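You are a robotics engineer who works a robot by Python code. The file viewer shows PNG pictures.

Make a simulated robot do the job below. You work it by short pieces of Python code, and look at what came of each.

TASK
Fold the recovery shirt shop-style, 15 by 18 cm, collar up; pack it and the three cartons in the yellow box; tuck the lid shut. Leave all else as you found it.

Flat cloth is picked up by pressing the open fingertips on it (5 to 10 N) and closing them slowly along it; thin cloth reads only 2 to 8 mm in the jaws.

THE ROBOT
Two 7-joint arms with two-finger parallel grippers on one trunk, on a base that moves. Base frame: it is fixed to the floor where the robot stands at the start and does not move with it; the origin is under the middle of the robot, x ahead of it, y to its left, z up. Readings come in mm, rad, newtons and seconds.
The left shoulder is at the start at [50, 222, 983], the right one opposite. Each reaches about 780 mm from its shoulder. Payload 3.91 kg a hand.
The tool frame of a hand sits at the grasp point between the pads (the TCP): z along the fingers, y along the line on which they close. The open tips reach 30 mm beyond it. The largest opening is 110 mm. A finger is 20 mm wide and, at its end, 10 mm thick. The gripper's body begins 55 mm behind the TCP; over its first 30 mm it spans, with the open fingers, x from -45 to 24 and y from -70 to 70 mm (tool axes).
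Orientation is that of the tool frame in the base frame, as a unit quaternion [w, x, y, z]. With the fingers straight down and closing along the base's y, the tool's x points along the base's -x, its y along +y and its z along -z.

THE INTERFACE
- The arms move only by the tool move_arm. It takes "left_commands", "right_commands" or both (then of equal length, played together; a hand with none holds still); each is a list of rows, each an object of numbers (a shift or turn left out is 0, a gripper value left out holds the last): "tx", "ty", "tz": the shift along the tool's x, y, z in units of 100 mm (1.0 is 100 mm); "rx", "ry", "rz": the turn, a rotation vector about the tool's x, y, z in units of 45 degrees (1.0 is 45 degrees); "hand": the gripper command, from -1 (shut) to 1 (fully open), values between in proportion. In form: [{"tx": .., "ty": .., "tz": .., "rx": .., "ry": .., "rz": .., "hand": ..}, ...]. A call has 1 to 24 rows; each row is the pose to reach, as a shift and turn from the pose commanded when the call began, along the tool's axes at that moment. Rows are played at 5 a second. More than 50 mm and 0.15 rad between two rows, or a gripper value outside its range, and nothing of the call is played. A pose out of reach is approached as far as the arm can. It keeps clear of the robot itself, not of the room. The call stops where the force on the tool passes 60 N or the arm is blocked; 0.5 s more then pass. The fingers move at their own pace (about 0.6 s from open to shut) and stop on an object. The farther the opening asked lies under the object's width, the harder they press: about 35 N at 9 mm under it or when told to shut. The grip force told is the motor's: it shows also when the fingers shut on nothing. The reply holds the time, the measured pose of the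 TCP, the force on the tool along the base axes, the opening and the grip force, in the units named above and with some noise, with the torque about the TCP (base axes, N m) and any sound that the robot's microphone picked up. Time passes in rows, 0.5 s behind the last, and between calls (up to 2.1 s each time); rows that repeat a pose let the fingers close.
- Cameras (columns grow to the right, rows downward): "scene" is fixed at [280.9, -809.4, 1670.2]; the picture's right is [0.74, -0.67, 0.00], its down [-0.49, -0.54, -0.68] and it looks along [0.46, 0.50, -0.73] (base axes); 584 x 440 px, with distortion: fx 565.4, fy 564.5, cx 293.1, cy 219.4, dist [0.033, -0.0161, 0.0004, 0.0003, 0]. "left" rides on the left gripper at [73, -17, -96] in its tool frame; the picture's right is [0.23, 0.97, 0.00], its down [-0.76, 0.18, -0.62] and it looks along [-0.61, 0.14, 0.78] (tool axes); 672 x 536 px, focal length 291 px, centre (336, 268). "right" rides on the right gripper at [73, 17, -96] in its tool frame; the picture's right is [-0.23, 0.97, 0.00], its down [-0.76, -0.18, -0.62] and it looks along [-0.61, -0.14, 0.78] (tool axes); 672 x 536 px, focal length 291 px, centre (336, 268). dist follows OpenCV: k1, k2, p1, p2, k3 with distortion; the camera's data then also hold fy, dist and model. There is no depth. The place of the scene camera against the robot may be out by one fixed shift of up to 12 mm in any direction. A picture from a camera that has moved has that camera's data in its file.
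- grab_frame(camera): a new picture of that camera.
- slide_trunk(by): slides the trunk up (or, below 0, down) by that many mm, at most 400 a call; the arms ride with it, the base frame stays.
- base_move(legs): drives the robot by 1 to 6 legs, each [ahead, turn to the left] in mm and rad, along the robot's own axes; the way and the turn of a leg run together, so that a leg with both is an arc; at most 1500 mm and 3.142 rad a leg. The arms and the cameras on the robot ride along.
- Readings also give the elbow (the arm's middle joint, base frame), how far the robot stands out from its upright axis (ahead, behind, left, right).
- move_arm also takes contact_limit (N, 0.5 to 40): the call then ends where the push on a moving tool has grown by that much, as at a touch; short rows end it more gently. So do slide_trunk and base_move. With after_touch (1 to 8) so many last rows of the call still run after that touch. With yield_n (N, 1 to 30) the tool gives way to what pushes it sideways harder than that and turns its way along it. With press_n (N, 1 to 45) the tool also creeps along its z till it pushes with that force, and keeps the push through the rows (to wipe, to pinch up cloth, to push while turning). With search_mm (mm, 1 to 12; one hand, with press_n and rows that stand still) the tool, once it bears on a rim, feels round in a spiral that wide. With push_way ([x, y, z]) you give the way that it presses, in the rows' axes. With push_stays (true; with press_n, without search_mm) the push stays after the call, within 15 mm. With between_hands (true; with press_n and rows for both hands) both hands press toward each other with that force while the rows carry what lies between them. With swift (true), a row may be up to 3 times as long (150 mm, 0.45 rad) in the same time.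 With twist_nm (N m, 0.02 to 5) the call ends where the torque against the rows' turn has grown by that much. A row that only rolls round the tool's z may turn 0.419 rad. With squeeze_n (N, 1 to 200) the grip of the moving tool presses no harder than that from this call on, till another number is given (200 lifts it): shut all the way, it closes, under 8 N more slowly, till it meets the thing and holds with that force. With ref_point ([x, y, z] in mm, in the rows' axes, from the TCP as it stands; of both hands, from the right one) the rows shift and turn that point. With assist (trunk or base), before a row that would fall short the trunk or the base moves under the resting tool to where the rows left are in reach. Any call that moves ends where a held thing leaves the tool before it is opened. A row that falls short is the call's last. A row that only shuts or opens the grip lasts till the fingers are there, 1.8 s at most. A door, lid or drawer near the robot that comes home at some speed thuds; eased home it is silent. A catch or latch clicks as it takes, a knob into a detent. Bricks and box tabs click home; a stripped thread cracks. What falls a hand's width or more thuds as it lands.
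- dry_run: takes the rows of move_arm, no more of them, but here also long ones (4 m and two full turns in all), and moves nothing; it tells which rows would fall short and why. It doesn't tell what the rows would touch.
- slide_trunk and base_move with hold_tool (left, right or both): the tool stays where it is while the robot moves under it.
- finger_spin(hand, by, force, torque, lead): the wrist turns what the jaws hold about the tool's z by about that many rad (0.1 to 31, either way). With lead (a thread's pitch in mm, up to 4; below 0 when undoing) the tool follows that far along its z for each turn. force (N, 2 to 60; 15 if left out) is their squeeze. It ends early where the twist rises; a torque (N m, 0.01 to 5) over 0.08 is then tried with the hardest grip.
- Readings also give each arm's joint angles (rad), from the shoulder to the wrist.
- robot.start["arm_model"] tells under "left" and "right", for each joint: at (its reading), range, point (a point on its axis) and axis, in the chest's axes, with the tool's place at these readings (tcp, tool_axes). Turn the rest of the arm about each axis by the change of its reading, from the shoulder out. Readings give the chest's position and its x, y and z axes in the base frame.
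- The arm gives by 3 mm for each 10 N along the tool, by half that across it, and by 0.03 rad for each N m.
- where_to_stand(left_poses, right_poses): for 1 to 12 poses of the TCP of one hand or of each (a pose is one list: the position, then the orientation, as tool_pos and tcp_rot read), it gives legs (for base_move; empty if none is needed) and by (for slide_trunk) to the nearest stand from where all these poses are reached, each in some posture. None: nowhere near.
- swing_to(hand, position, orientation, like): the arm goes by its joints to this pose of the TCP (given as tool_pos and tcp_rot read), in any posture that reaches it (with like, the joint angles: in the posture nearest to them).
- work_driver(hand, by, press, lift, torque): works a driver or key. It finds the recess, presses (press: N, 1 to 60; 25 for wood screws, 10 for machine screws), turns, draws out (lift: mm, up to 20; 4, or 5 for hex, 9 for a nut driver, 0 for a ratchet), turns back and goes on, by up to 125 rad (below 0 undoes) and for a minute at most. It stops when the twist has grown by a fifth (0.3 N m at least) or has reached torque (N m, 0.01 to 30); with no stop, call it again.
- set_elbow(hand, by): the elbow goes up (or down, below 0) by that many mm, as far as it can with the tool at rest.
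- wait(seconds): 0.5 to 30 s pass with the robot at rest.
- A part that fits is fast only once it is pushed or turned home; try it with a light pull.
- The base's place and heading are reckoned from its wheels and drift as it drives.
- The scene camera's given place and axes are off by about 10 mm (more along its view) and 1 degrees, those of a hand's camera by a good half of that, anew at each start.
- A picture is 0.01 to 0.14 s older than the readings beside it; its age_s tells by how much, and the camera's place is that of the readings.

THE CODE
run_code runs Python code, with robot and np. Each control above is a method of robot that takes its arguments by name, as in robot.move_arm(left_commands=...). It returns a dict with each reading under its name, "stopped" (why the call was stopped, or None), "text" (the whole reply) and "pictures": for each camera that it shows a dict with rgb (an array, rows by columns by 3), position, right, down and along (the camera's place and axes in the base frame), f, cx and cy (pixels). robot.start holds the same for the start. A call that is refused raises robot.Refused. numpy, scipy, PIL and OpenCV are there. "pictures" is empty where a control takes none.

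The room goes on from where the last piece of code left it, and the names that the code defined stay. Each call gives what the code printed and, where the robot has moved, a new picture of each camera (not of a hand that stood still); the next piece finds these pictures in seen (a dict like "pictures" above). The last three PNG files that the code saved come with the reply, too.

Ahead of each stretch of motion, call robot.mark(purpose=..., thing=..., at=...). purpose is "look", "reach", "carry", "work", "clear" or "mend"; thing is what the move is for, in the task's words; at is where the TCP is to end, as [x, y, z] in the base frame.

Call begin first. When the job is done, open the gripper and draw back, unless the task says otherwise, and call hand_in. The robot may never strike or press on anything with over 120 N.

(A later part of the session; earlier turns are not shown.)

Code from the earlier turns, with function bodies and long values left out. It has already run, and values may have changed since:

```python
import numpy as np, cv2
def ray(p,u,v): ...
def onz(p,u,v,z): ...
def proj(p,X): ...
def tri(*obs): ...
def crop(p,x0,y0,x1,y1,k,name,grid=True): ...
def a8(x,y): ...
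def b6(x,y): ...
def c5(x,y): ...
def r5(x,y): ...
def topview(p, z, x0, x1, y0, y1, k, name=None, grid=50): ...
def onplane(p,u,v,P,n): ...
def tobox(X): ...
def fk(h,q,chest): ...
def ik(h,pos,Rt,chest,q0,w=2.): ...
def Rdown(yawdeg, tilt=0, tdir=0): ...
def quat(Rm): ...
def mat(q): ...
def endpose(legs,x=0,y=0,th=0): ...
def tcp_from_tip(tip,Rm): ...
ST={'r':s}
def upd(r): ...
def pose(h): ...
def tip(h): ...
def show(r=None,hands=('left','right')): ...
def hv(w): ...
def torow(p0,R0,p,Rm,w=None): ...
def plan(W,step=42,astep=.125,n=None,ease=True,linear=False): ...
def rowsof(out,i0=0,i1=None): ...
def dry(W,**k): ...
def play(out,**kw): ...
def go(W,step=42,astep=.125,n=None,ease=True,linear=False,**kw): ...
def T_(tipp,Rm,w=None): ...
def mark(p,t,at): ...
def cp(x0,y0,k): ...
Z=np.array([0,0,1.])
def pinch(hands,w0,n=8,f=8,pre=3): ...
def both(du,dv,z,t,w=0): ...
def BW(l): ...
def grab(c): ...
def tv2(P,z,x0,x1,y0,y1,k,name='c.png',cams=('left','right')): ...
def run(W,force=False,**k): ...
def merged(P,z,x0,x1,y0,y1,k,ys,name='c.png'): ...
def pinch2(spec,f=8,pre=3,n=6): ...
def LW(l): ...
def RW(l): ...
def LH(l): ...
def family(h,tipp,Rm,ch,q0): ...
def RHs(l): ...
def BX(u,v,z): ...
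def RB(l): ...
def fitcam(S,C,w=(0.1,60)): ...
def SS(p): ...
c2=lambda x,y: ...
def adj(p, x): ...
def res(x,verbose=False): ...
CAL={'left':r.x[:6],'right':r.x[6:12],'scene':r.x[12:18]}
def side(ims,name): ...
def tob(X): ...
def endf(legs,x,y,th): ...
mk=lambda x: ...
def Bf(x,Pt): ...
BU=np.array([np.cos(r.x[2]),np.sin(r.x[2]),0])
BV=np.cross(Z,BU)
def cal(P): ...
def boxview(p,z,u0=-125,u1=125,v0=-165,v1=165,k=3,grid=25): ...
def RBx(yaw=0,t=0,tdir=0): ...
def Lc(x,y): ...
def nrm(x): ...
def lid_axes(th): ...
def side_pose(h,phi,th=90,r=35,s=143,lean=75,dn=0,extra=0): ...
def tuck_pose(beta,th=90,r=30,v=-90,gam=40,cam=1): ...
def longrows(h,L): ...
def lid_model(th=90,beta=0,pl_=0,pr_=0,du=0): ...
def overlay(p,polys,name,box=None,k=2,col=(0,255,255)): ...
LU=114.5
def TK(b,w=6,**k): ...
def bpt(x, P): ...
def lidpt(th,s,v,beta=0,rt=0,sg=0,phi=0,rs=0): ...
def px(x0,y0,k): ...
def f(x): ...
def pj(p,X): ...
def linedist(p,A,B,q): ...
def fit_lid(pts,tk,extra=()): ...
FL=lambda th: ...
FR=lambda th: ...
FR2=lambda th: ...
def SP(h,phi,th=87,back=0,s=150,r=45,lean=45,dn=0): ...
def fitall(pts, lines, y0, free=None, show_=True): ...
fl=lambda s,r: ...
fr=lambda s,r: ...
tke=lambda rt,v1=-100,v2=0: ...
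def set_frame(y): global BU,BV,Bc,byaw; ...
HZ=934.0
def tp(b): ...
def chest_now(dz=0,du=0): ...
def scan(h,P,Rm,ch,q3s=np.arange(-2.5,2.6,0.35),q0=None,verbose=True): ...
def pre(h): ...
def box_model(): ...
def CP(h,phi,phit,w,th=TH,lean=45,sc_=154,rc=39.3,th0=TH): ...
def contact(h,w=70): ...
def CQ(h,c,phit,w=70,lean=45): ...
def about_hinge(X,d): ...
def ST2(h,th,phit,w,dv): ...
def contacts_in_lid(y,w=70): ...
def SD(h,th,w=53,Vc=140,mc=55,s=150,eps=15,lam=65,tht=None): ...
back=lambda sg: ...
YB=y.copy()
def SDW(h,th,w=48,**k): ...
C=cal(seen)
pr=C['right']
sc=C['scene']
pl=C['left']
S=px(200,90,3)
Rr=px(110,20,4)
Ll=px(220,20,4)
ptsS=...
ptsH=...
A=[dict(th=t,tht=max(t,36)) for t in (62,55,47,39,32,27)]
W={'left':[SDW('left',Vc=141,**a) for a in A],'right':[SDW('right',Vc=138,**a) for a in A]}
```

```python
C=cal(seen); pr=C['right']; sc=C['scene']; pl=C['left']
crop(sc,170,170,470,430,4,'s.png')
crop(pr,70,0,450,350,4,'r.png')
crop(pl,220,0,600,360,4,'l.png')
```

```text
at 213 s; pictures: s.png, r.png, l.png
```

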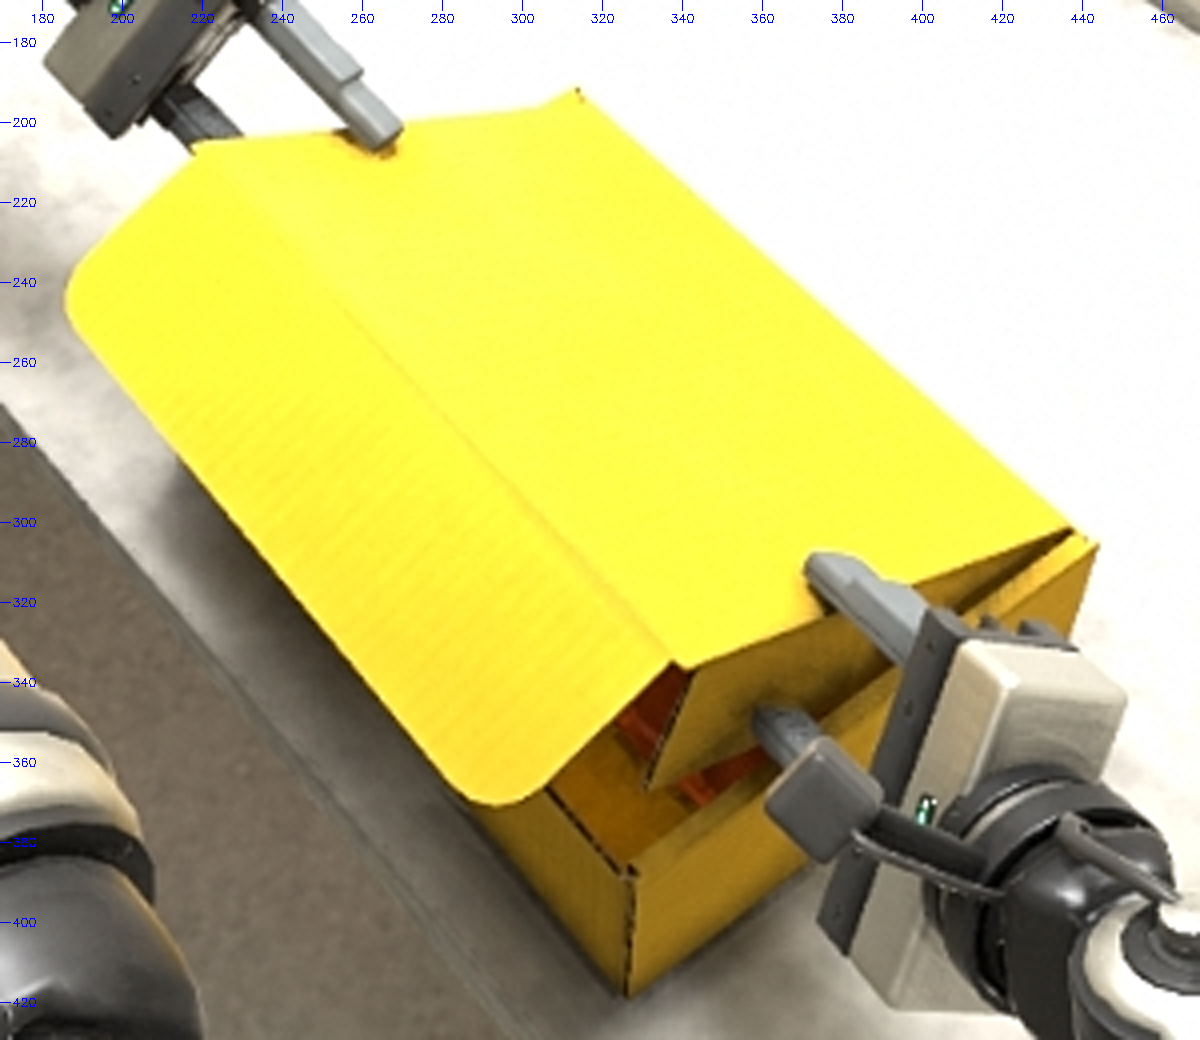

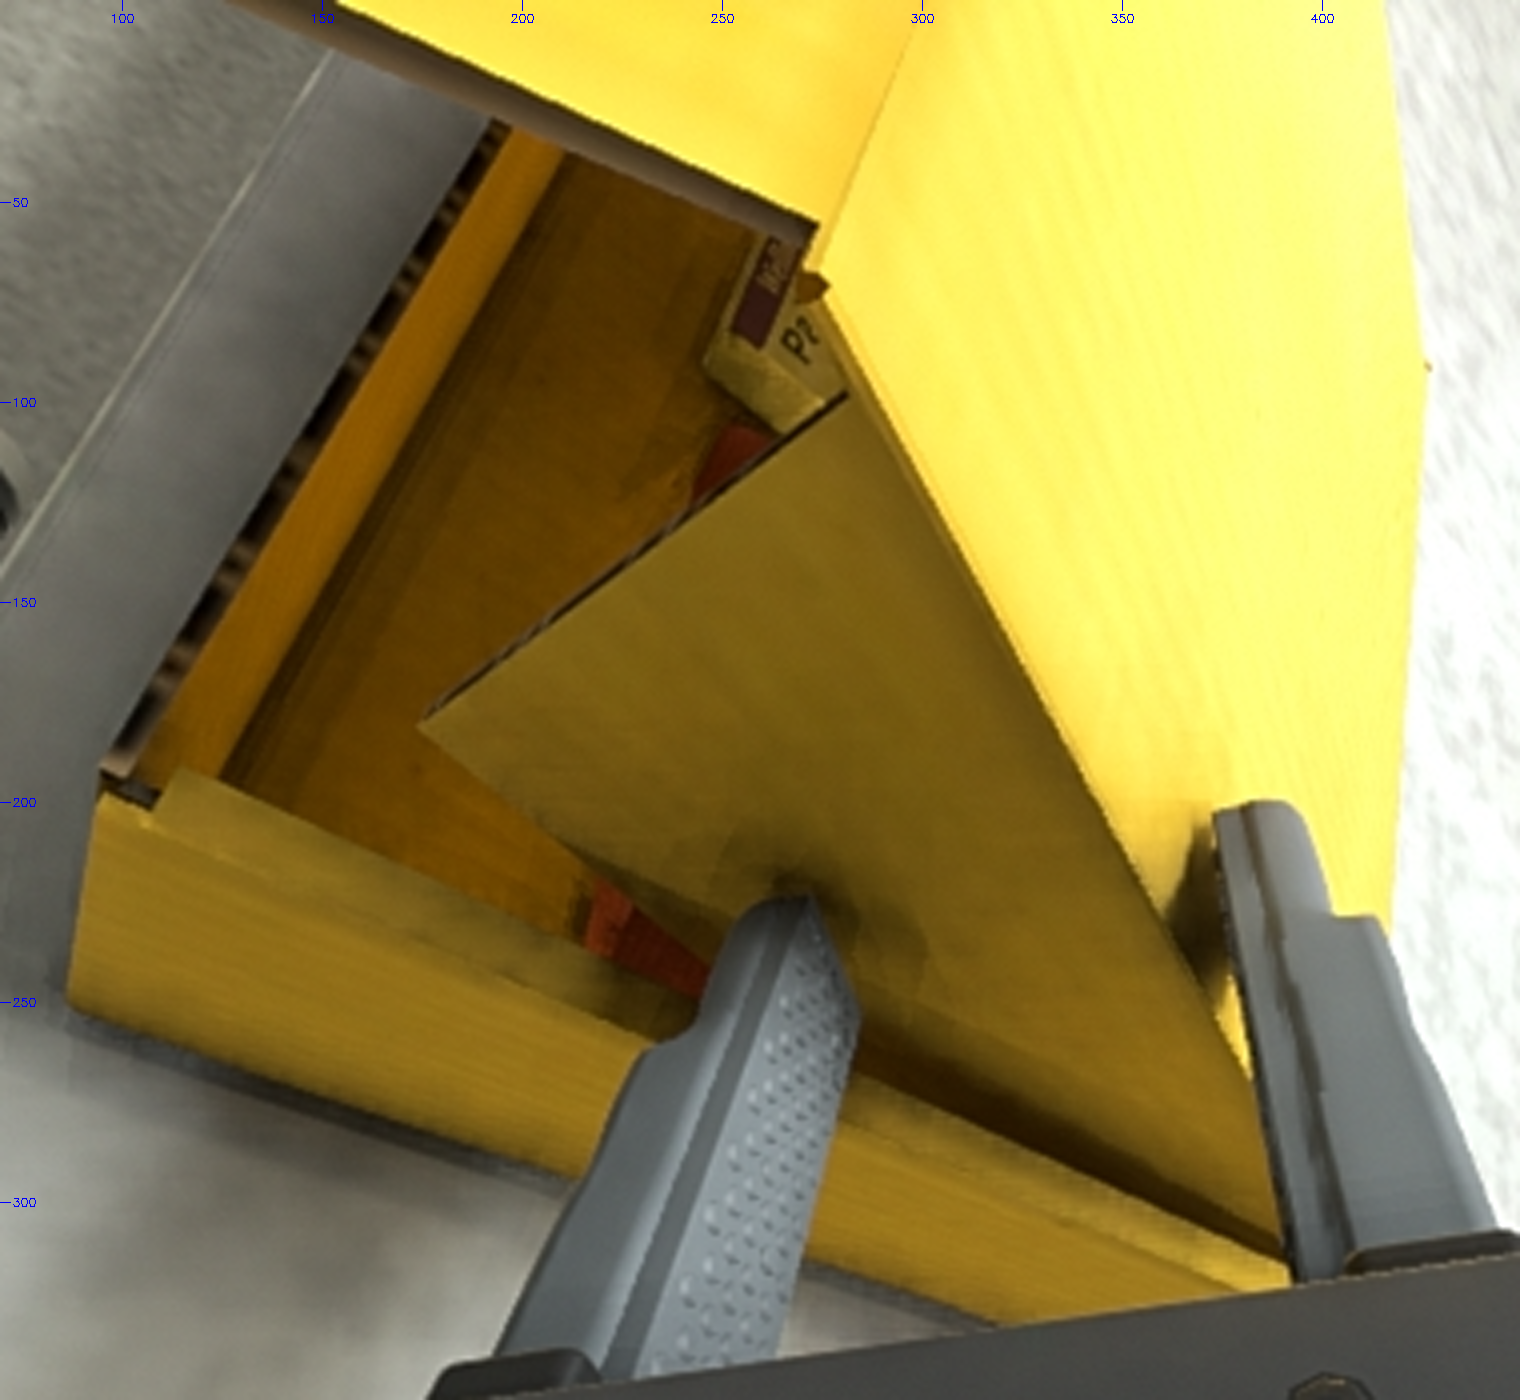

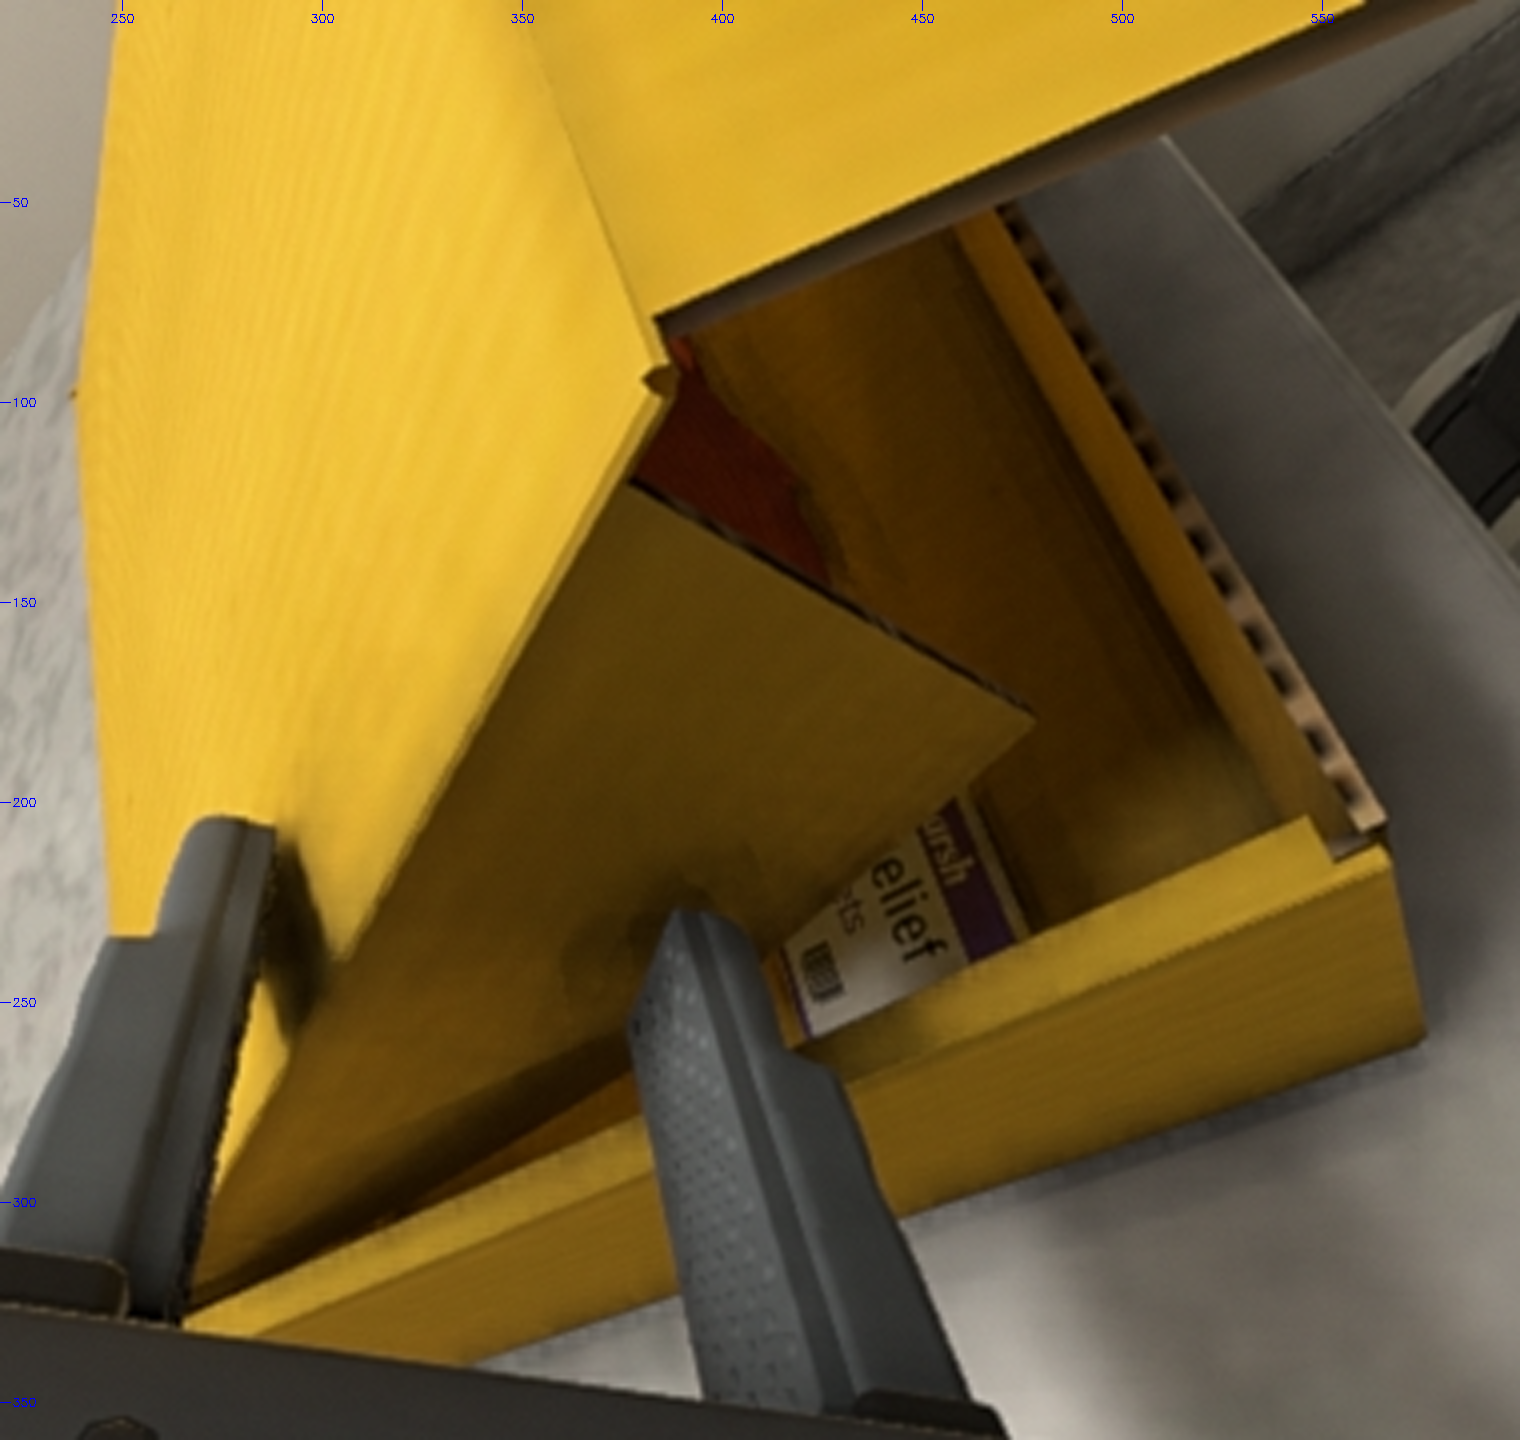

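```python
S=px(170,170,4); Rr=px(70,0,4); Ll=px(220,0,4)
cl=lambda v:(lambda y:lidpt(y[3],y[7],v))
tke2=lambda y:(lidpt(y[3],y[7],-100,y[4],y[8]),lidpt(y[3],y[7],100,y[4],y[8]))
tside=lambda v:(lambda y:(lidpt(y[3],y[7],v,y[4],5),lidpt(y[3],y[7],v,y[4],50)))
ptsS=[(sc,S(648,790),fr(189,85)),(sc,S(686,671),cl(-148)),(sc,S(193,146),cl(148)),(sc,S(632,882),(-115.5,-160.5,933)),(sc,S(628,999),(-115.5,-160.5,841)),(sc,S(1099,546),(115.5,-160.5,933)),(sc,S(579,88),(115.5,160.5,933))]
ptsH=[(pr,Rr(420,723),fr(189,85)),(pr,Rr(812,288),cl(-148)),(pr,Rr(100,797),(-115.5,-160.5,933)),(pr,Rr(68,1002),(-115.5,-160.5,841)),(pr,Rr(1430,367),(115.5,160.5,933)),
 (pl,Ll(1036,718),fl(189,85)),(pl,Ll(661,381),cl(148)),(pl,Ll(1391,856),(-115.5,160.5,933)),(pl,Ll(1426,1037),(-115.5,160.5,841)),(pl,Ll(73,394),(115.5,-160.5,933))]
lines=[(sc,S(100,366),tke2),(sc,S(420,750),tke2),(pr,Rr(285,0),tside(-143.5)),(pl,Ll(1420,0),tside(143.5)),(pr,Rr(495,130),((-114.3,-100,933),(-114.3,0,933))),(pl,Ll(1010,215),((-114.3,100,933),(-114.3,0,933)))]
y=fitall(ptsS+ptsH,lines,[-10,19,-3,28,50,100,100,226,81])
print(YB)
```

```text
du dv yaw th beta phiL phiR [-14.7, 21.7, -1.7, 25.9, 49.4, 102.7, 97.3, 225.6, 81.2] 
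 [-1.4, 0.5, -0.9, -0.3, -0.1, 1.0, 0.3, 1.8, -0.5, 0.7, -1.3, 0.0, -1.1, 0.5, 1.3, 0.6, 0.1, -0.8, -0.8, 3.2, -0.6, 2.5, -0.6, -1.1, 0.0, -0.0, -0.1, 0.9, 0.4, 0.2, 1.6, -0.1, -0.2, -1.6, -0.3, 0.2, 0.1, 0.1, -4.1, 2.1]
[-6.52341103 15.29193647 -2.31434152 93.77052118 54.         46.08740091
 50.35595533]
at 213 s; pictures: none, as the robot has not moved
```

```python
set_frame(y); YB=y.copy(); LL=225.6; TL=81.2; TH3=y[3]
def upper_pt(h,w):
    P,Rm=pose(h); n=Rm[:,1]*np.sign(Rm[2,1]); a,m=lid_axes(TH3)
    sx=np.sign(Rm[:,0]@m); return tip(h)+n*w/2+Rm[:,0]*8*sx, sx
for h in ('left','right'):
    c,sx=upper_pt(h,49.3); a,m=lid_axes(TH3); e=c-BX(LU,0,HZ)
    print(h,'upper tip s,m,v',np.round([e@a,e@m,e@BV],1),sx, 'x.m',round(pose(h)[1][:,0]@m,2))
def HOLD(h,th,w,eps,s,Vu,dm,tht,lam=65):
    """upper fingertip edge on the lid top at (s,Vu)"""
    sg=1 if h=='left' else -1; V=sg*BV
    a,m=lid_axes(th); c=BX(LU,0,HZ)+a*s+m*dm+V*Vu
    _,Rm=SD(h,th,w,eps=eps,lam=lam,tht=tht); n=Rm[:,1]*np.sign(Rm[2,1])
    return c-n*w/2-Rm[:,0]*8*np.sign(Rm[:,0]@m),Rm
def PR(h,zu,zv):
    sg=1 if h=='right' else -1
    z=nrm(BU*zu+BV*zv*sg-Z*np.sqrt(1-zu*zu-zv*zv)); x=nrm(-BU+z*(BU@z)); return np.stack([x,np.cross(z,x),z],1)
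def PUSH(h,th,beta,r,v,zu,zv,gap=0):
    a,m=lid_axes(th); b=np.radians(beta); d=a*np.cos(b)+m*np.sin(b); nin=-a*np.sin(b)+m*np.cos(b)
    c=BX(LU,v,HZ)+a*LL+d*r-nin*(1.5+gap); Rm=PR(h,zu,zv)
    return c-Rm[:,0]*8*np.sign(Rm[:,0]@nin)-Rm[:,1]*7*np.sign(Rm[:,1]@nin),Rm
for hp,hh in (('left','right'),('right','left')):
    sg=1 if hp=='left' else -1
    P0=tip(hp); R0=pose(hp)[1]; c,_=upper_pt(hh,49.3); a,m=lid_axes(TH3); e=c-BX(LU,0,HZ); s_,dm_,Vu_=e@a,e@m,abs(e@BV)
    Pq=[(P0+sg*BV*45+Z*8,R0),(BX(-90,sg*190,1050),PR(hp,0.1,0.7)),(BX(-150,sg*60,1065),PR(hp,0.15,0.6)),PUSH(hp,26,49,68,-sg*100,0.22,0.55,gap=20),PUSH(hp,26,49,68,-sg*100,0.22,0.55),PUSH(hp,25,78,63,-sg*100,0.38,0.52),PUSH(hp,25,105,58,-sg*100,0.52,0.48),PUSH(hp,19,103,58,-sg*100,0.52,0.48),PUSH(hp,19,103,58,-sg*100,0.45,0.5,gap=25),(BX(-100,0,990),PR(hp,0.1,0.4)),(BX(-85,0,937),PR(hp,0.1,0.4))]
    Hq=[HOLD(hh,t,w,e_,s_,Vu_,dm_,tt) for t,w,e_,tt in ((26,49,17,36),(26,49,25,35),(26,55,33,34),(26,75,37,33),(26,75,37,33),(25,75,37,33),(25,75,37,33),(19,75,37,30),(15,75,37,28),(6,75,37,24),(0,75,37,20))]
    print(hp,'pushes:',robot.dry_run(**{hp+'_commands':longrows(hp,Pq),hh+'_commands':longrows(hh,Hq)})['text'])
print(tob(ST['r']['chest position']))
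```

```text
left upper tip s,m,v [134.   -2.  132.9] -1.0 x.m -0.04
right upper tip s,m,v [ 134.    -2.  -136.9] -1.0 x.m -0.05
left pushes: left hand would fall short: row 3, 4, 5, 6, 7, 8, 9, 10 (row 3: joint 4 at its end (1 is at the shoulder); short by 66.0 mm and 0.07 rad; another posture of the arm reaches the last pose; with assist the robot looks for a place from which the rows are in reach)
right pushes: right hand would fall short: row 3, 4, 5, 6, 7, 8, 9, 10, 11 (row 3: joint 4 at its end (1 is at the shoulder); short by 112.0 mm and 0.105 rad; another posture of the arm reaches the last pose; with assist the robot looks for a place from which the rows are in reach)
[-394.9  -27.7 1178.1]
at 213 s; pictures: scene
```

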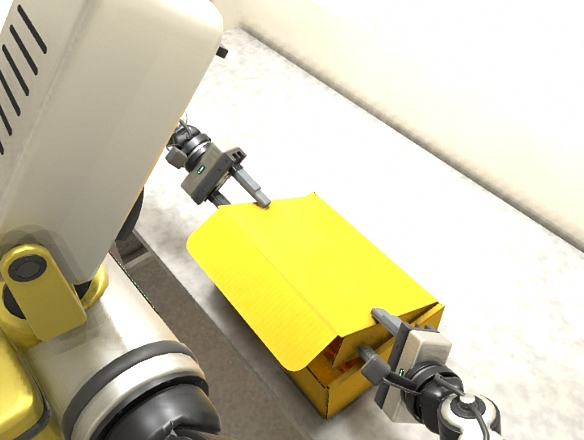

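```python
def TOP(h,th,s,v,zu,zv,gap=0):
    a,m=lid_axes(th); c=BX(LU,v,HZ)+a*s-m*(1.5+gap); Rm=PR(h,zu,zv)
    return c-Rm[:,0]*8*np.sign(Rm[:,0]@m)-Rm[:,1]*7*np.sign(Rm[:,1]@m),Rm
ch=chest_now(du=-95)
def track(h,L,q0,ch):
    q=np.array(q0,float)
    for P,Rm in L:
        r=ik(h,np.array(P)-30*Rm[:,2],Rm,ch,q); q=r[0]; print('  ',np.round(q,2).tolist(),'err',np.round(r[1],1),'elbow',tob(fk(h,q,ch)[2][3]).tolist(),'wrist',tob(fk(h,q,ch)[2][5]).tolist())
P0=tip('right'); R0=pose('right')[1]
fw=np.array([np.cos(-0.072),np.sin(-0.072),0])
L=[(P0-BV*50+Z*10-95*fw,R0),(BX(-50,-170,1040),PR('right',0.15,0.8)),TOP('right',26,105,-35,0.1,0.8,25),TOP('right',26,105,-35,0.1,0.8),TOP('right',15,105,-35,0.1,0.8),TOP('right',0,105,-35,0.1,0.8)]
track('right',L,ST['r']['right_joint angles'],ch)
P0=tip('left'); R0=pose('left')[1]
L=[(P0,R0),(P0+BV*45+Z*8,R0),(BX(-100,185,1045),PR('left',0.1,0.72)),(BX(-150,80,1055),PR('left',0.15,0.62)),PUSH('left',26,49,68,-25,0.22,0.55,gap=20),PUSH('left',25,78,63,-25,0.38,0.52),PUSH('left',25,105,58,-25,0.52,0.48),PUSH('left',19,103,58,-25,0.52,0.48)]
track('left',L,ST['r']['left_joint angles'],ch)
```

```text
[-1.06, 1.6, 0.7, 2.16, -0.56, 0.62, -2.51] err 0.0 elbow [-391.9, -543.4, 1175.2] wrist [-167.3, -385.6, 1085.6]
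   [-1.04, 1.93, 0.9, 1.95, -0.59, 0.73, -2.84] err 0.0 elbow [-308.9, -515.2, 1228.4] wrist [-83.0, -346.0, 1167.8]
   [-1.14, 2.56, 0.85, 1.59, -0.16, 0.54, -2.99] err 14.1 elbow [-185.8, -389.5, 1272.6] wrist [4.8, -207.9, 1154.2]
   [-1.14, 2.56, 0.82, 1.65, -0.17, 0.47, -2.99] err 18.6 elbow [-185.8, -389.8, 1272.1] wrist [-8.6, -204.3, 1139.7]
   [-1.14, 2.56, 0.79, 1.7, -0.18, 0.42, -2.99] err 24.2 elbow [-185.8, -390.1, 1271.6] wrist [-19.3, -202.6, 1128.7]
   [-1.14, 2.56, 0.75, 1.75, -0.19, 0.36, -2.99] err 36.5 elbow [-185.9, -390.6, 1271.1] wrist [-31.2, -202.9, 1115.4]
   [1.24, 1.12, -1.48, 1.7, -0.62, 0.8, -2.45] err 0.0 elbow [-319.2, 460.8, 1131.8] wrist [-68.6, 329.3, 1074.6]
   [1.24, 1.18, -1.46, 1.63, -0.57, 0.93, -2.52] err 0.0 elbow [-335.7, 469.2, 1137.6] wrist [-68.6, 374.3, 1082.6]
   [1.44, 1.33, -1.36, 1.96, -0.92, 1.14, -2.63] err 0.0 elbow [-372.6, 484.5, 1170.7] wrist [-122.0, 343.4, 1196.1]
   [1.57, 1.15, -1.38, 2.32, -1.29, 1.03, -1.99] err 0.0 elbow [-321.7, 466.0, 1181.8] wrist [-183.0, 216.4, 1224.4]
   [1.57, 0.67, -1.45, 2.37, -1.79, 1.09, -1.36] err 0.0 elbow [-211.7, 376.8, 1180.2] wrist [-215.4, 89.2, 1205.9]
   [1.43, 0.65, -1.56, 2.37, -2.21, 1.1, -1.23] err 0.0 elbow [-209.5, 370.3, 1143.1] wrist [-220.1, 81.9, 1149.7]
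   [1.37, 0.61, -1.59, 2.35, -2.46, 1.16, -1.13] err 0.0 elbow [-205.7, 360.7, 1126.8] wrist [-222.7, 72.4, 1128.4]
   [1.31, 0.61, -1.63, 2.35, -2.55, 1.15, -1.12] err 0.0 elbow [-209.3, 360.5, 1111.6] wrist [-227.6, 72.4, 1105.9]
at 213 s; pictures: none, as the robot has not moved
```

```python
P0=tip('left'); R0=pose('left')[1]
L=[(P0+BV*50+Z*10-95*fw,R0),(BX(-50,170,1040),PR('left',0.15,0.75)),TOP('left',26,105,0,0.1,0.6,25),TOP('left',26,105,0,0.1,0.6),TOP('left',15,105,0,0.1,0.6),TOP('left',0,105,0,0.1,0.6)]
track('left',L,ST['r']['left_joint angles'],ch)
P0=tip('right'); R0=pose('right')[1]
for zv in (0.55,0.68):
  print(zv)
  L=[(P0,R0),(P0-BV*45+Z*8,R0),(BX(-100,-185,1045),PR('right',0.15,0.75)),(BX(-150,-100,1055),PR('right',0.2,zv+0.05)),PUSH('right',26,49,68,-35,0.22,zv,gap=20),PUSH('right',25,78,63,-35,0.38,zv),PUSH('right',25,105,58,-35,0.5,zv),PUSH('right',19,103,58,-35,0.5,zv)]
  track('right',L,ST['r']['right_joint angles'],ch)
```

```text
[1.18, 1.47, -1.48, 2.0, -0.55, 0.81, -2.56] err 0.0 elbow [-416.1, 492.3, 1161.2] wrist [-163.5, 375.4, 1084.6]
   [1.46, 1.21, -1.42, 1.82, -0.91, 1.05, -2.68] err 0.0 elbow [-336.5, 472.3, 1167.1] wrist [-83.0, 335.0, 1181.7]
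   [1.6, 0.5, -1.6, 1.41, -1.17, 1.01, -2.35] err 0.0 elbow [-184.3, 333.2, 1185.2] wrist [17.7, 126.9, 1183.3]
   [1.57, 0.53, -1.62, 1.47, -1.2, 0.96, -2.33] err 0.0 elbow [-187.7, 339.7, 1176.0] wrist [6.8, 126.9, 1160.9]
   [1.54, 0.54, -1.64, 1.5, -1.23, 0.92, -2.32] err 0.0 elbow [-189.9, 343.3, 1168.1] wrist [-0.6, 126.9, 1142.1]
   [1.49, 0.54, -1.66, 1.51, -1.26, 0.87, -2.34] err 0.0 elbow [-190.9, 343.6, 1155.6] wrist [-4.5, 126.9, 1115.0]
0.55
   [-1.14, 2.13, 0.66, 1.87, 0.16, 0.5, -2.99] err 2.0 elbow [-260.7, -486.4, 1233.7] wrist [-72.8, -331.7, 1078.5]
   [-1.06, 2.04, 0.58, 1.81, 0.09, 0.63, -2.97] err 0.0 elbow [-284.6, -501.6, 1234.3] wrist [-72.4, -376.7, 1083.6]
   [-0.4, 2.03, 0.22, 2.15, -0.38, 0.63, -2.99] err 0.0 elbow [-347.7, -508.6, 1296.4] wrist [-132.9, -350.0, 1186.7]
   [-0.31, 2.52, 0.33, 2.43, -0.25, 0.24, -2.73] err 0.0 elbow [-330.0, -411.2, 1406.3] wrist [-193.9, -232.0, 1225.4]
   [-0.73, 2.56, 0.86, 2.44, -1.7, 0.42, -1.14] err 0.1 elbow [-243.3, -391.8, 1360.1] wrist [-215.2, -149.3, 1206.0]
   [-1.13, 2.48, 0.98, 2.46, -2.38, 0.71, -0.76] err 0.0 elbow [-196.6, -406.6, 1272.7] wrist [-220.0, -148.6, 1145.3]
   [-1.14, 2.54, 0.88, 2.43, -2.71, 0.77, -0.47] err 0.0 elbow [-187.2, -391.9, 1272.5] wrist [-218.4, -148.1, 1121.1]
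   [-1.14, 2.56, 0.79, 2.43, -2.84, 0.74, -0.38] err 9.7 elbow [-185.8, -390.1, 1271.7] wrist [-220.1, -157.4, 1104.3]
0.68
   [-1.14, 2.13, 0.66, 1.87, 0.16, 0.5, -2.99] err 2.0 elbow [-260.7, -486.4, 1233.7] wrist [-72.8, -331.7, 1078.5]
   [-1.06, 2.04, 0.58, 1.81, 0.09, 0.63, -2.97] err 0.0 elbow [-284.6, -501.6, 1234.3] wrist [-72.4, -376.7, 1083.6]
   [-0.4, 2.03, 0.22, 2.15, -0.38, 0.63, -2.99] err 0.0 elbow [-347.7, -508.6, 1296.4] wrist [-132.9, -350.0, 1186.7]
   [-0.4, 2.29, 0.31, 2.44, -0.29, 0.22, -2.83] err 0.0 elbow [-326.5, -463.9, 1355.2] wrist [-193.9, -260.6, 1198.8]
   [-0.61, 2.56, 0.55, 2.5, 0.03, -0.11, -2.99] err 8.6 elbow [-264.6, -396.7, 1376.1] wrist [-214.5, -191.9, 1178.9]
   [-0.9, 2.56, 0.56, 2.48, -0.15, -0.46, -2.99] err 8.2 elbow [-214.4, -394.3, 1322.1] wrist [-217.3, -189.8, 1118.3]
   [-1.05, 2.56, 0.61, 2.44, -0.21, -0.67, -2.99] err 4.1 elbow [-195.1, -392.8, 1289.6] wrist [-216.7, -183.0, 1092.5]
   [-1.14, 2.56, 0.6, 2.42, -0.29, -0.71, -2.99] err 6.1 elbow [-186.2, -392.6, 1268.7] wrist [-220.5, -185.3, 1070.8]
at 213 s; pictures: none, as the robot has not moved
```

```python
def HOLD(h,th,w,eps,s,Vu,tht=36,lam=65,dm=0):
    sg=1 if h=='left' else -1; V=sg*BV
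    a,m=lid_axes(th); _,Rm=SD(h,th,w,eps=eps,lam=lam,tht=tht); n=Rm[:,1]*np.sign(Rm[2,1])
    c=BX(LU,0,HZ)+a*s-m*(1.7+9*abs(Rm[:,0]@m)+dm)+V*Vu
    return c-n*w/2,Rm
P,Rm=pose('left'); n=Rm[:,1]*np.sign(Rm[2,1]); e=tip('left')+n*49.3/2-BX(LU,0,HZ); a,m=lid_axes(TH3)
print('edge centre',np.round([e@a,e@m,e@BV],1))
s_h=float(e@a)
Hs=[(49,21,131),(55,30,124),(64,38,116),(75,45,108),(86,50,102)]
P0=tip('right'); R0=pose('right')[1]
W={'left':[T_(*HOLD('left',TH3,w,e_,s_h,V_),w) for w,e_,V_ in Hs],
   'right':[T_(P0-BV*d+Z*z_,R0,w) for d,z_,w in ((3,0.5,49),(12,2,49),(28,5,49),(48,12,42),(66,24,30))]}
mark('work','lid: hold it down',HOLD('left',TH3,86,50,s_h,102)[0])
run(W,astep=0.08,step=12)
```

```text
edge centre [141.3  -2.4 129.7]
rows 10 every row is in reach
t 215.9 stopped None base [302.3, -422.5, -0.072] chest z 1177.7
left tcp [686.8, -293.1, 999.1] tip [ 682.7 -310.3  974.9] z [-0.14 -0.57 -0.81] F [0.5, 0.5, 1.2] open 86.1 grip 0.3 elbow [527.9, 39.0, 1171.2] q [1.517, 1.124, -1.592, 2.002, -1.108, 1.127, -2.066]
right tcp [637.3, -672.3, 1014.8] tip [ 646.6 -647.  1001.6] z [ 0.31  0.84 -0.44] F [-0.5, 0.1, -0.1] open 32.8 grip 0.0 elbow [322.6, -952.6, 1168.6] q [-0.782, 1.541, 0.494, 2.149, -0.616, 0.703, -2.433]
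>> left joints allow a turn about the tool's z of: [0.873, -5.411]
>> right joints allow a turn about the tool's z of: [5.411, -1.047]
at 216 s; pictures: scene, right, left
```

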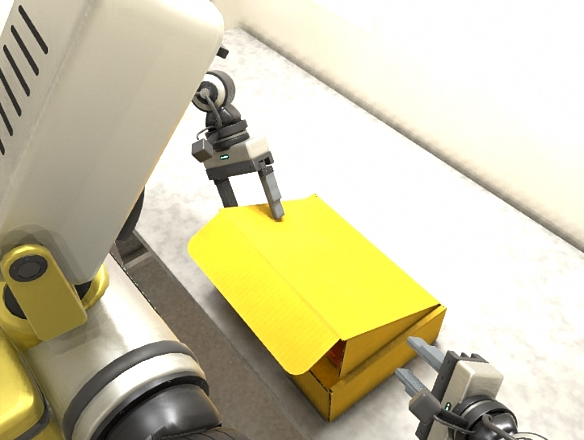

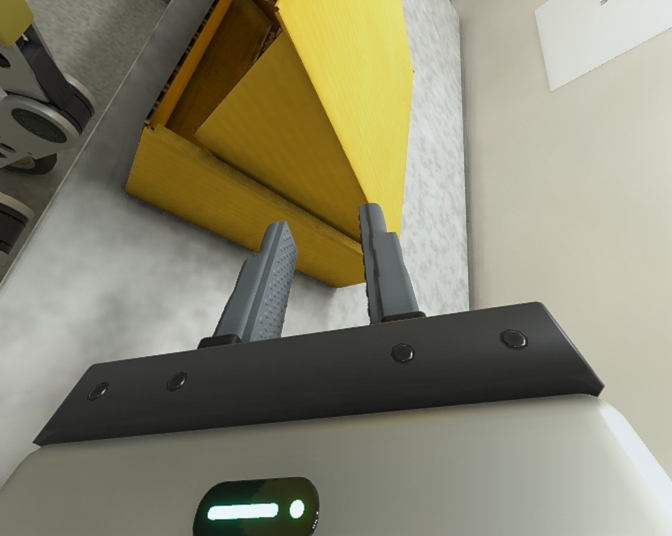

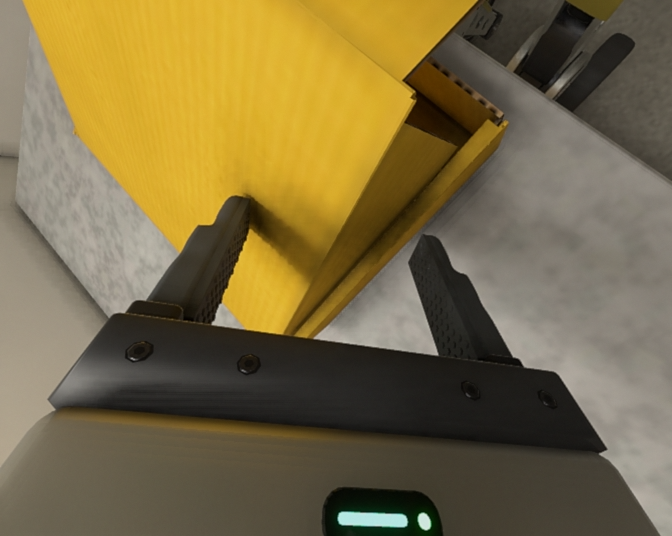

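```python
mark('reach','tuck flap',PUSH('right',26,49,68,55,0.22,0.55,gap=20)[0])
upd(robot.base_move(legs=[[-95,0]],hold_tool='left')); show()
print(tob(tip('left')),tob(tip('right')),tob(ST['r']['chest position']))
```

```text
t 218.2 stopped None base [206.0, -424.9, -0.075] chest z 1176.9
left tcp [686.4, -294.2, 1000.0] tip [ 682.3 -311.4  975.8] z [-0.14 -0.57 -0.81] F [1.1, -1.0, 0.8] open 86.2 grip 0.5 elbow [491.0, -1.5, 1170.1] q [1.525, 0.883, -1.585, 1.567, -1.028, 1.232, -2.243]
right tcp [541.0, -666.7, 1015.9] tip [ 550.4 -641.5 1002.6] z [ 0.31  0.84 -0.44] F [-0.3, 0.3, 0.6] open 30.5 grip 0.0 elbow [228.0, -944.7, 1167.9] q [-0.778, 1.539, 0.497, 2.152, -0.623, 0.705, -2.424]
[-26.5 130.8 975.8] [-120.1 -212.1 1002.6] [-489.2  -33.5 1176.9]
at 218 s; pictures: scene, right
```

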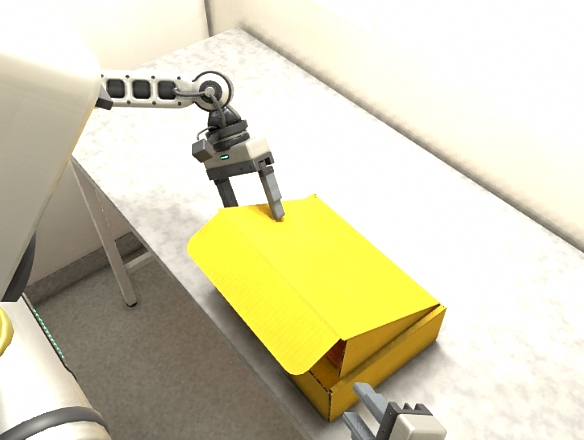

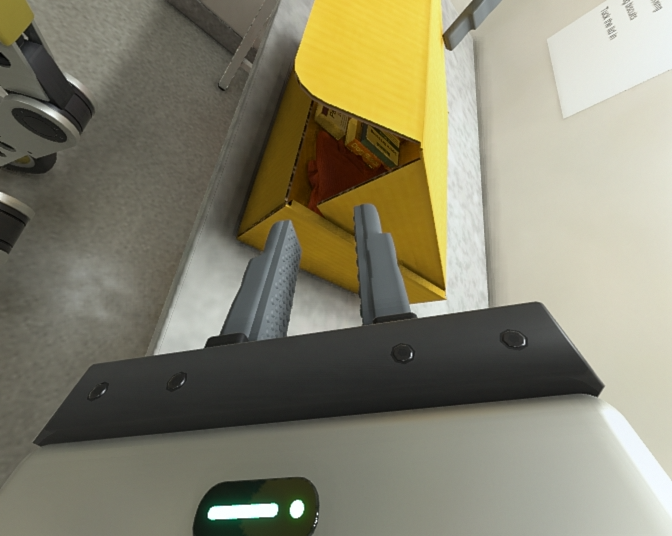

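```python
C=cal(seen); pr=C['right']; sc=C['scene']; pl=adj(grab('left'),CAL['left'])
crop(sc,170,170,470,430,4,'s.png')
crop(pr,220,0,480,320,4,'r.png')
crop(pl,50,0,530,350,3,'l.png')
```

```text
at 218 s; pictures: s.png, r.png, l.png
```

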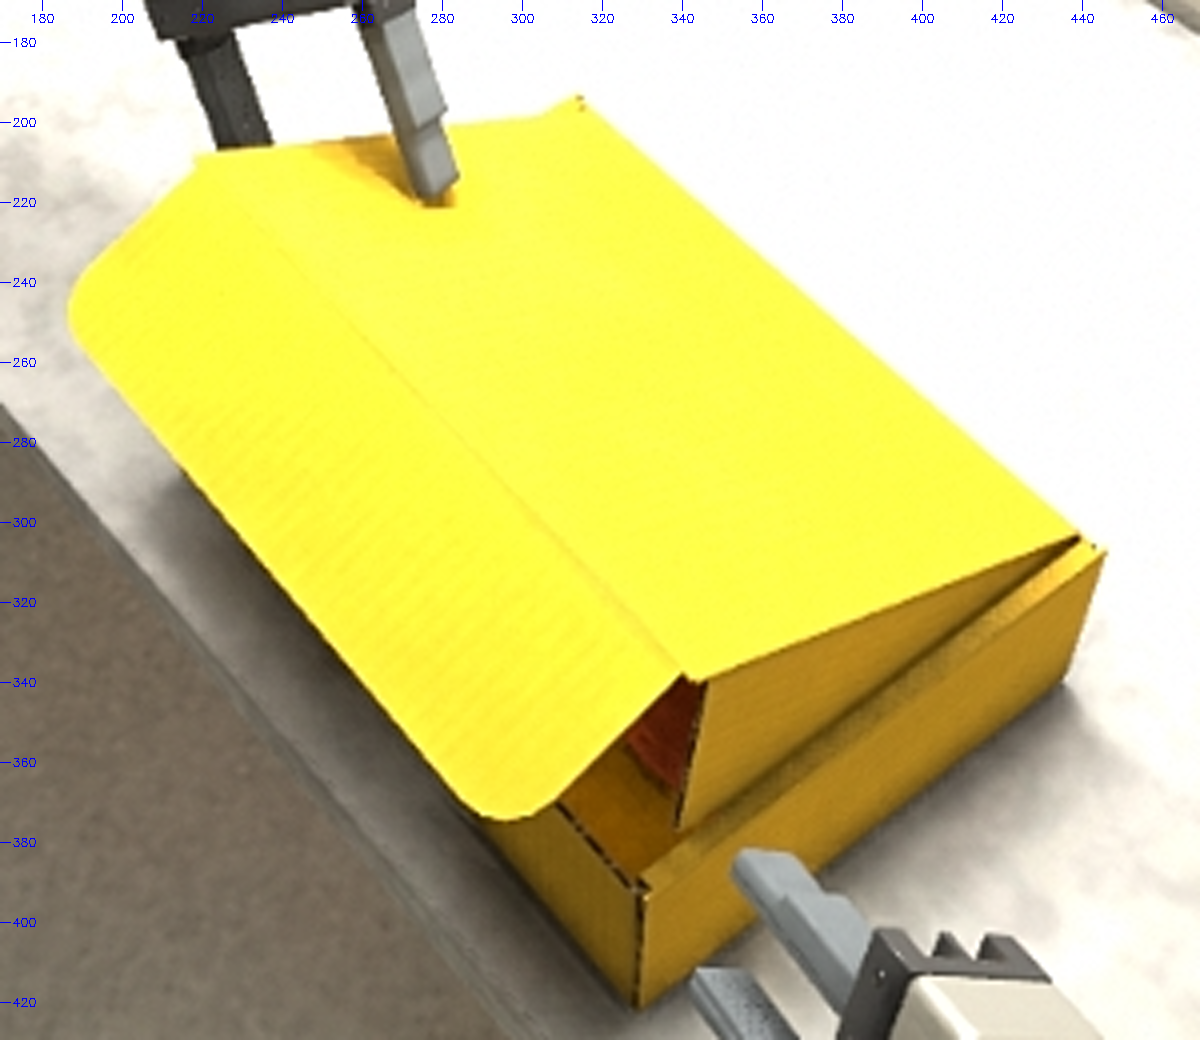

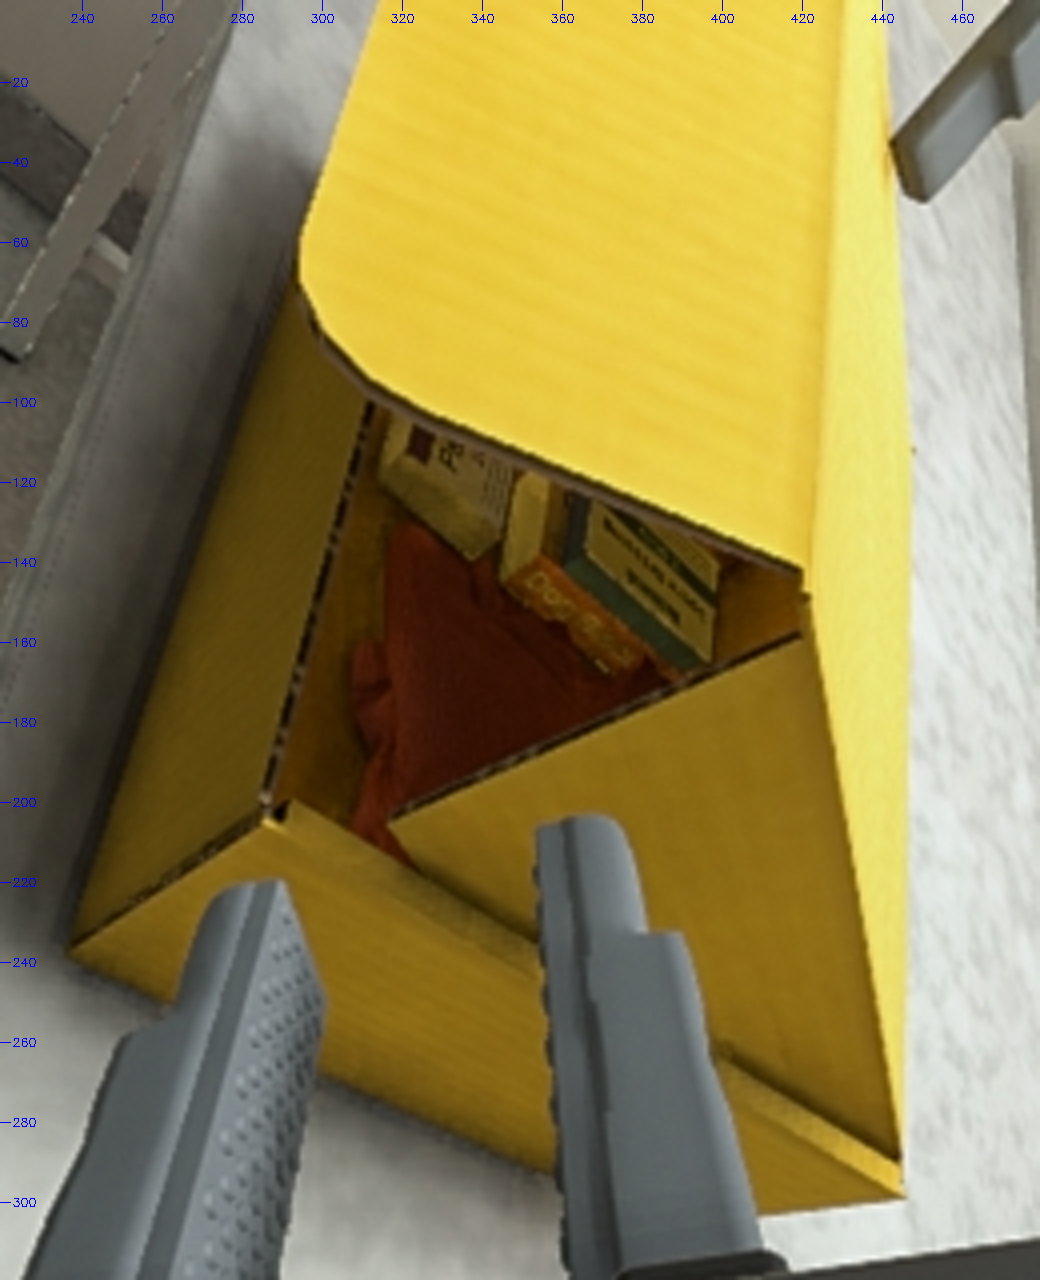

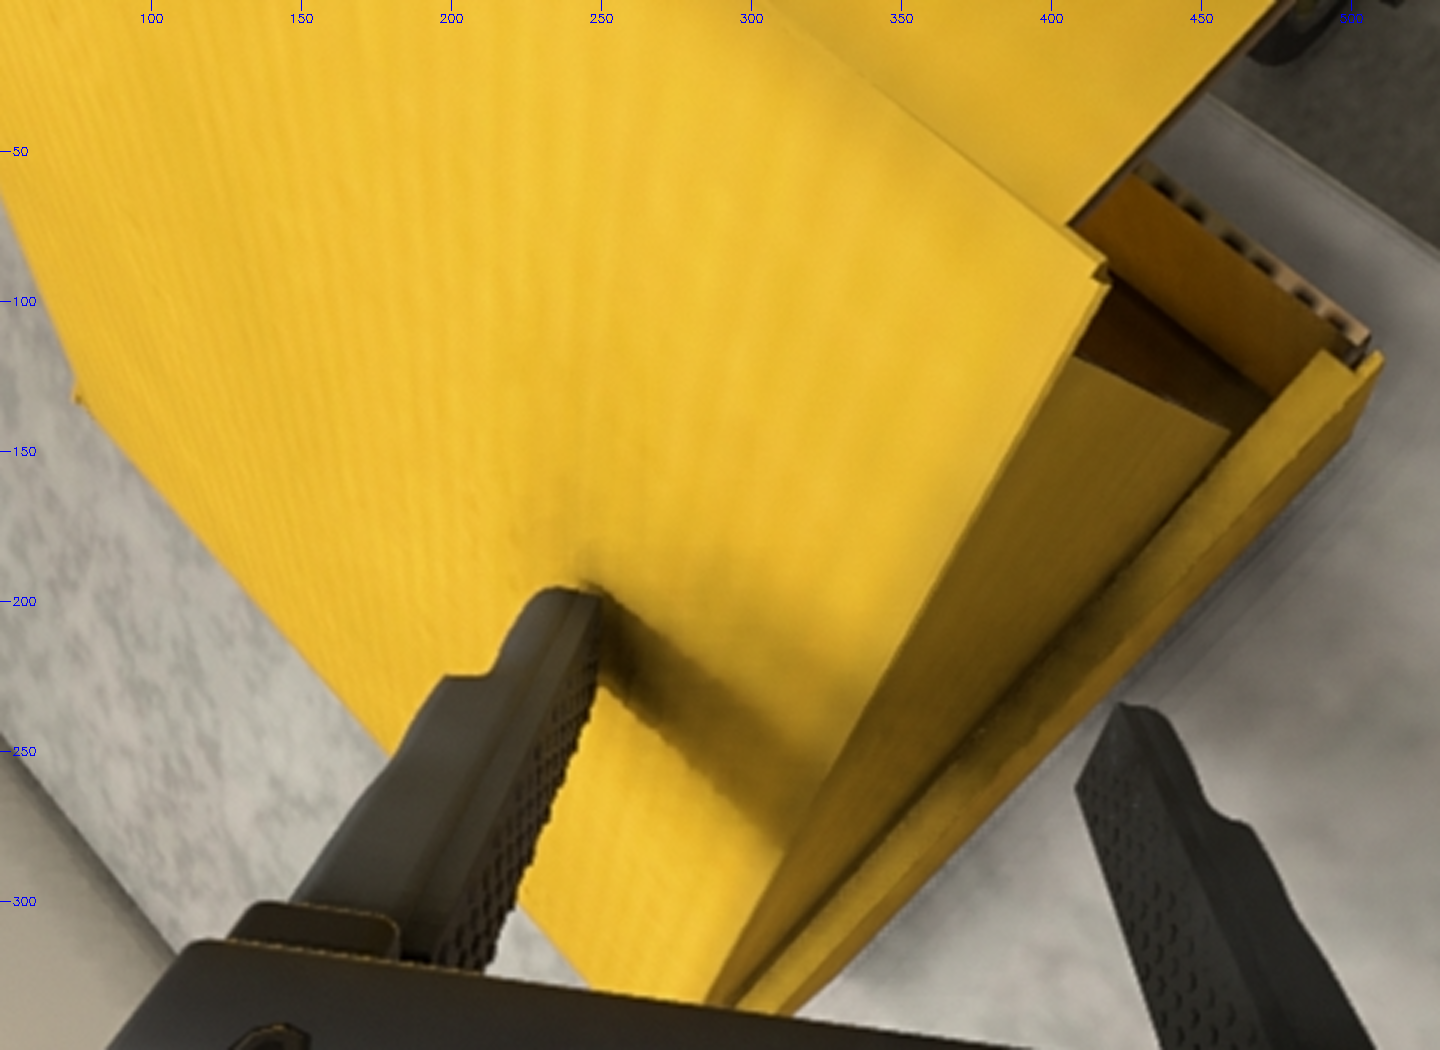

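```python
S=px(170,170,4); Rr=px(220,0,4); Ll=px(50,0,3)
ptsS=[(sc,S(678,831),fr(189,85)),(sc,S(697,683),cl(-148)),(sc,S(194,158),cl(148)),(sc,S(644,899),(-115.5,-160.5,933)),(sc,S(638,1012),(-115.5,-160.5,841)),(sc,S(1107,553),(115.5,-160.5,933)),(sc,S(580,95),(115.5,160.5,933)),(sc,S(1064,682),(115.5,-160.5,841))]
ptsH=[(pr,Rr(390,820),fr(189,85)),(pr,Rr(806,598),cl(-148)),(pr,Rr(263,822),(-115.5,-160.5,933)),(pr,Rr(70,950),(-115.5,-160.5,841)),(pr,Rr(906,1196),(115.5,-160.5,933)),(pr,Rr(914,451),(115.5,160.5,933)),
 (pl,Ll(1230,431),fl(189,85)),(pl,Ll(1102,274),cl(148)),(pl,Ll(1383,353),(-115.5,160.5,933)),(pl,Ll(74,402),(115.5,-160.5,933))]
lines=[(sc,S(100,372),tke2),(sc,S(420,752),tke2),(pr,Rr(378,0),tke2),(pr,Rr(312,200),tke2),(pr,Rr(500,455),tside(-143.5)),(pr,Rr(368,410),((-114.3,-100,933),(-114.3,0,933))),(pl,Ll(1150,172),((-114.3,100,933),(-114.3,0,933)))]
y=fitall(ptsH,lines[2:],[-14,16,-2,25,50,88,88,225.6,81.2],free=range(7))
y=fitall(ptsS+ptsH,lines,[-14,16,-2,25,50,88,88,225.6,81.2],free=range(7))
set_frame(y); YB=y.copy(); TH3=y[3]
P,Rm=pose('left'); n=Rm[:,1]*np.sign(Rm[2,1]); e=tip('left')+n*86/2-BX(LU,0,HZ); a,m=lid_axes(TH3)
print('left edge centre',np.round([e@a,e@m,e@BV],1),'x.m',Rm[:,0]@m, 'lower tip',tob(tip('left')-n*43))
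for vv in (60,30,0):
  Pq=[(BX(-135,-195,1040),PR('right',0.2,0.72)),(BX(-160,-90,1055),PR('right',0.2,0.62)),PUSH('right',25,49,70,vv,0.22,0.55,gap=20),PUSH('right',25,49,70,vv,0.22,0.55),PUSH('right',25,78,65,vv,0.38,0.52),PUSH('right',25,105,58,vv,0.52,0.48),PUSH('right',19,103,58,vv,0.52,0.48)]
  print(vv,robot.dry_run(right_commands=longrows('right',Pq))['text'])
```

```text
du dv yaw th beta phiL phiR [-16.8, 14.3, -1.8, 26.1, 49.7, 88.5, 89.9, 225.6, 81.2] 
 [-0.1, -0.0, 0.2, 1.3, -1.1, 1.6, -2.1, 2.7, -0.7, 2.2, -0.8, 1.5, 0.5, -0.6, 0.8, 0.1, 1.8, 0.6, 1.8, -4.0, -0.6, -0.2, -0.2, -2.5, 2.0]
du dv yaw th beta phiL phiR [-16.3, 14.9, -1.6, 26.0, 49.0, 88.7, 89.9, 225.6, 81.2] 
 [-1.4, 0.2, -0.5, 0.7, 1.2, 0.9, 0.1, 1.8, -0.5, 1.5, -0.6, 1.4, 0.0, 1.1, 0.1, 0.4, 0.6, 0.4, 0.5, 1.9, -0.0, 2.0, -1.1, 2.9, -0.3, 1.6, -0.8, 1.0, 0.6, -0.8, 2.7, 0.3, 2.4, 0.7, 2.1, -2.6, -0.2, 0.7, -0.9, -0.8, -0.3, -3.1, 2.1]
left edge centre [138.7  -3.7 104.7] x.m 0.1557406974017853 lower tip [-41.  170.6 953.4]
60 every row is in reach
30 every row is in reach
0 every row is in reach
at 218 s; pictures: scene
```

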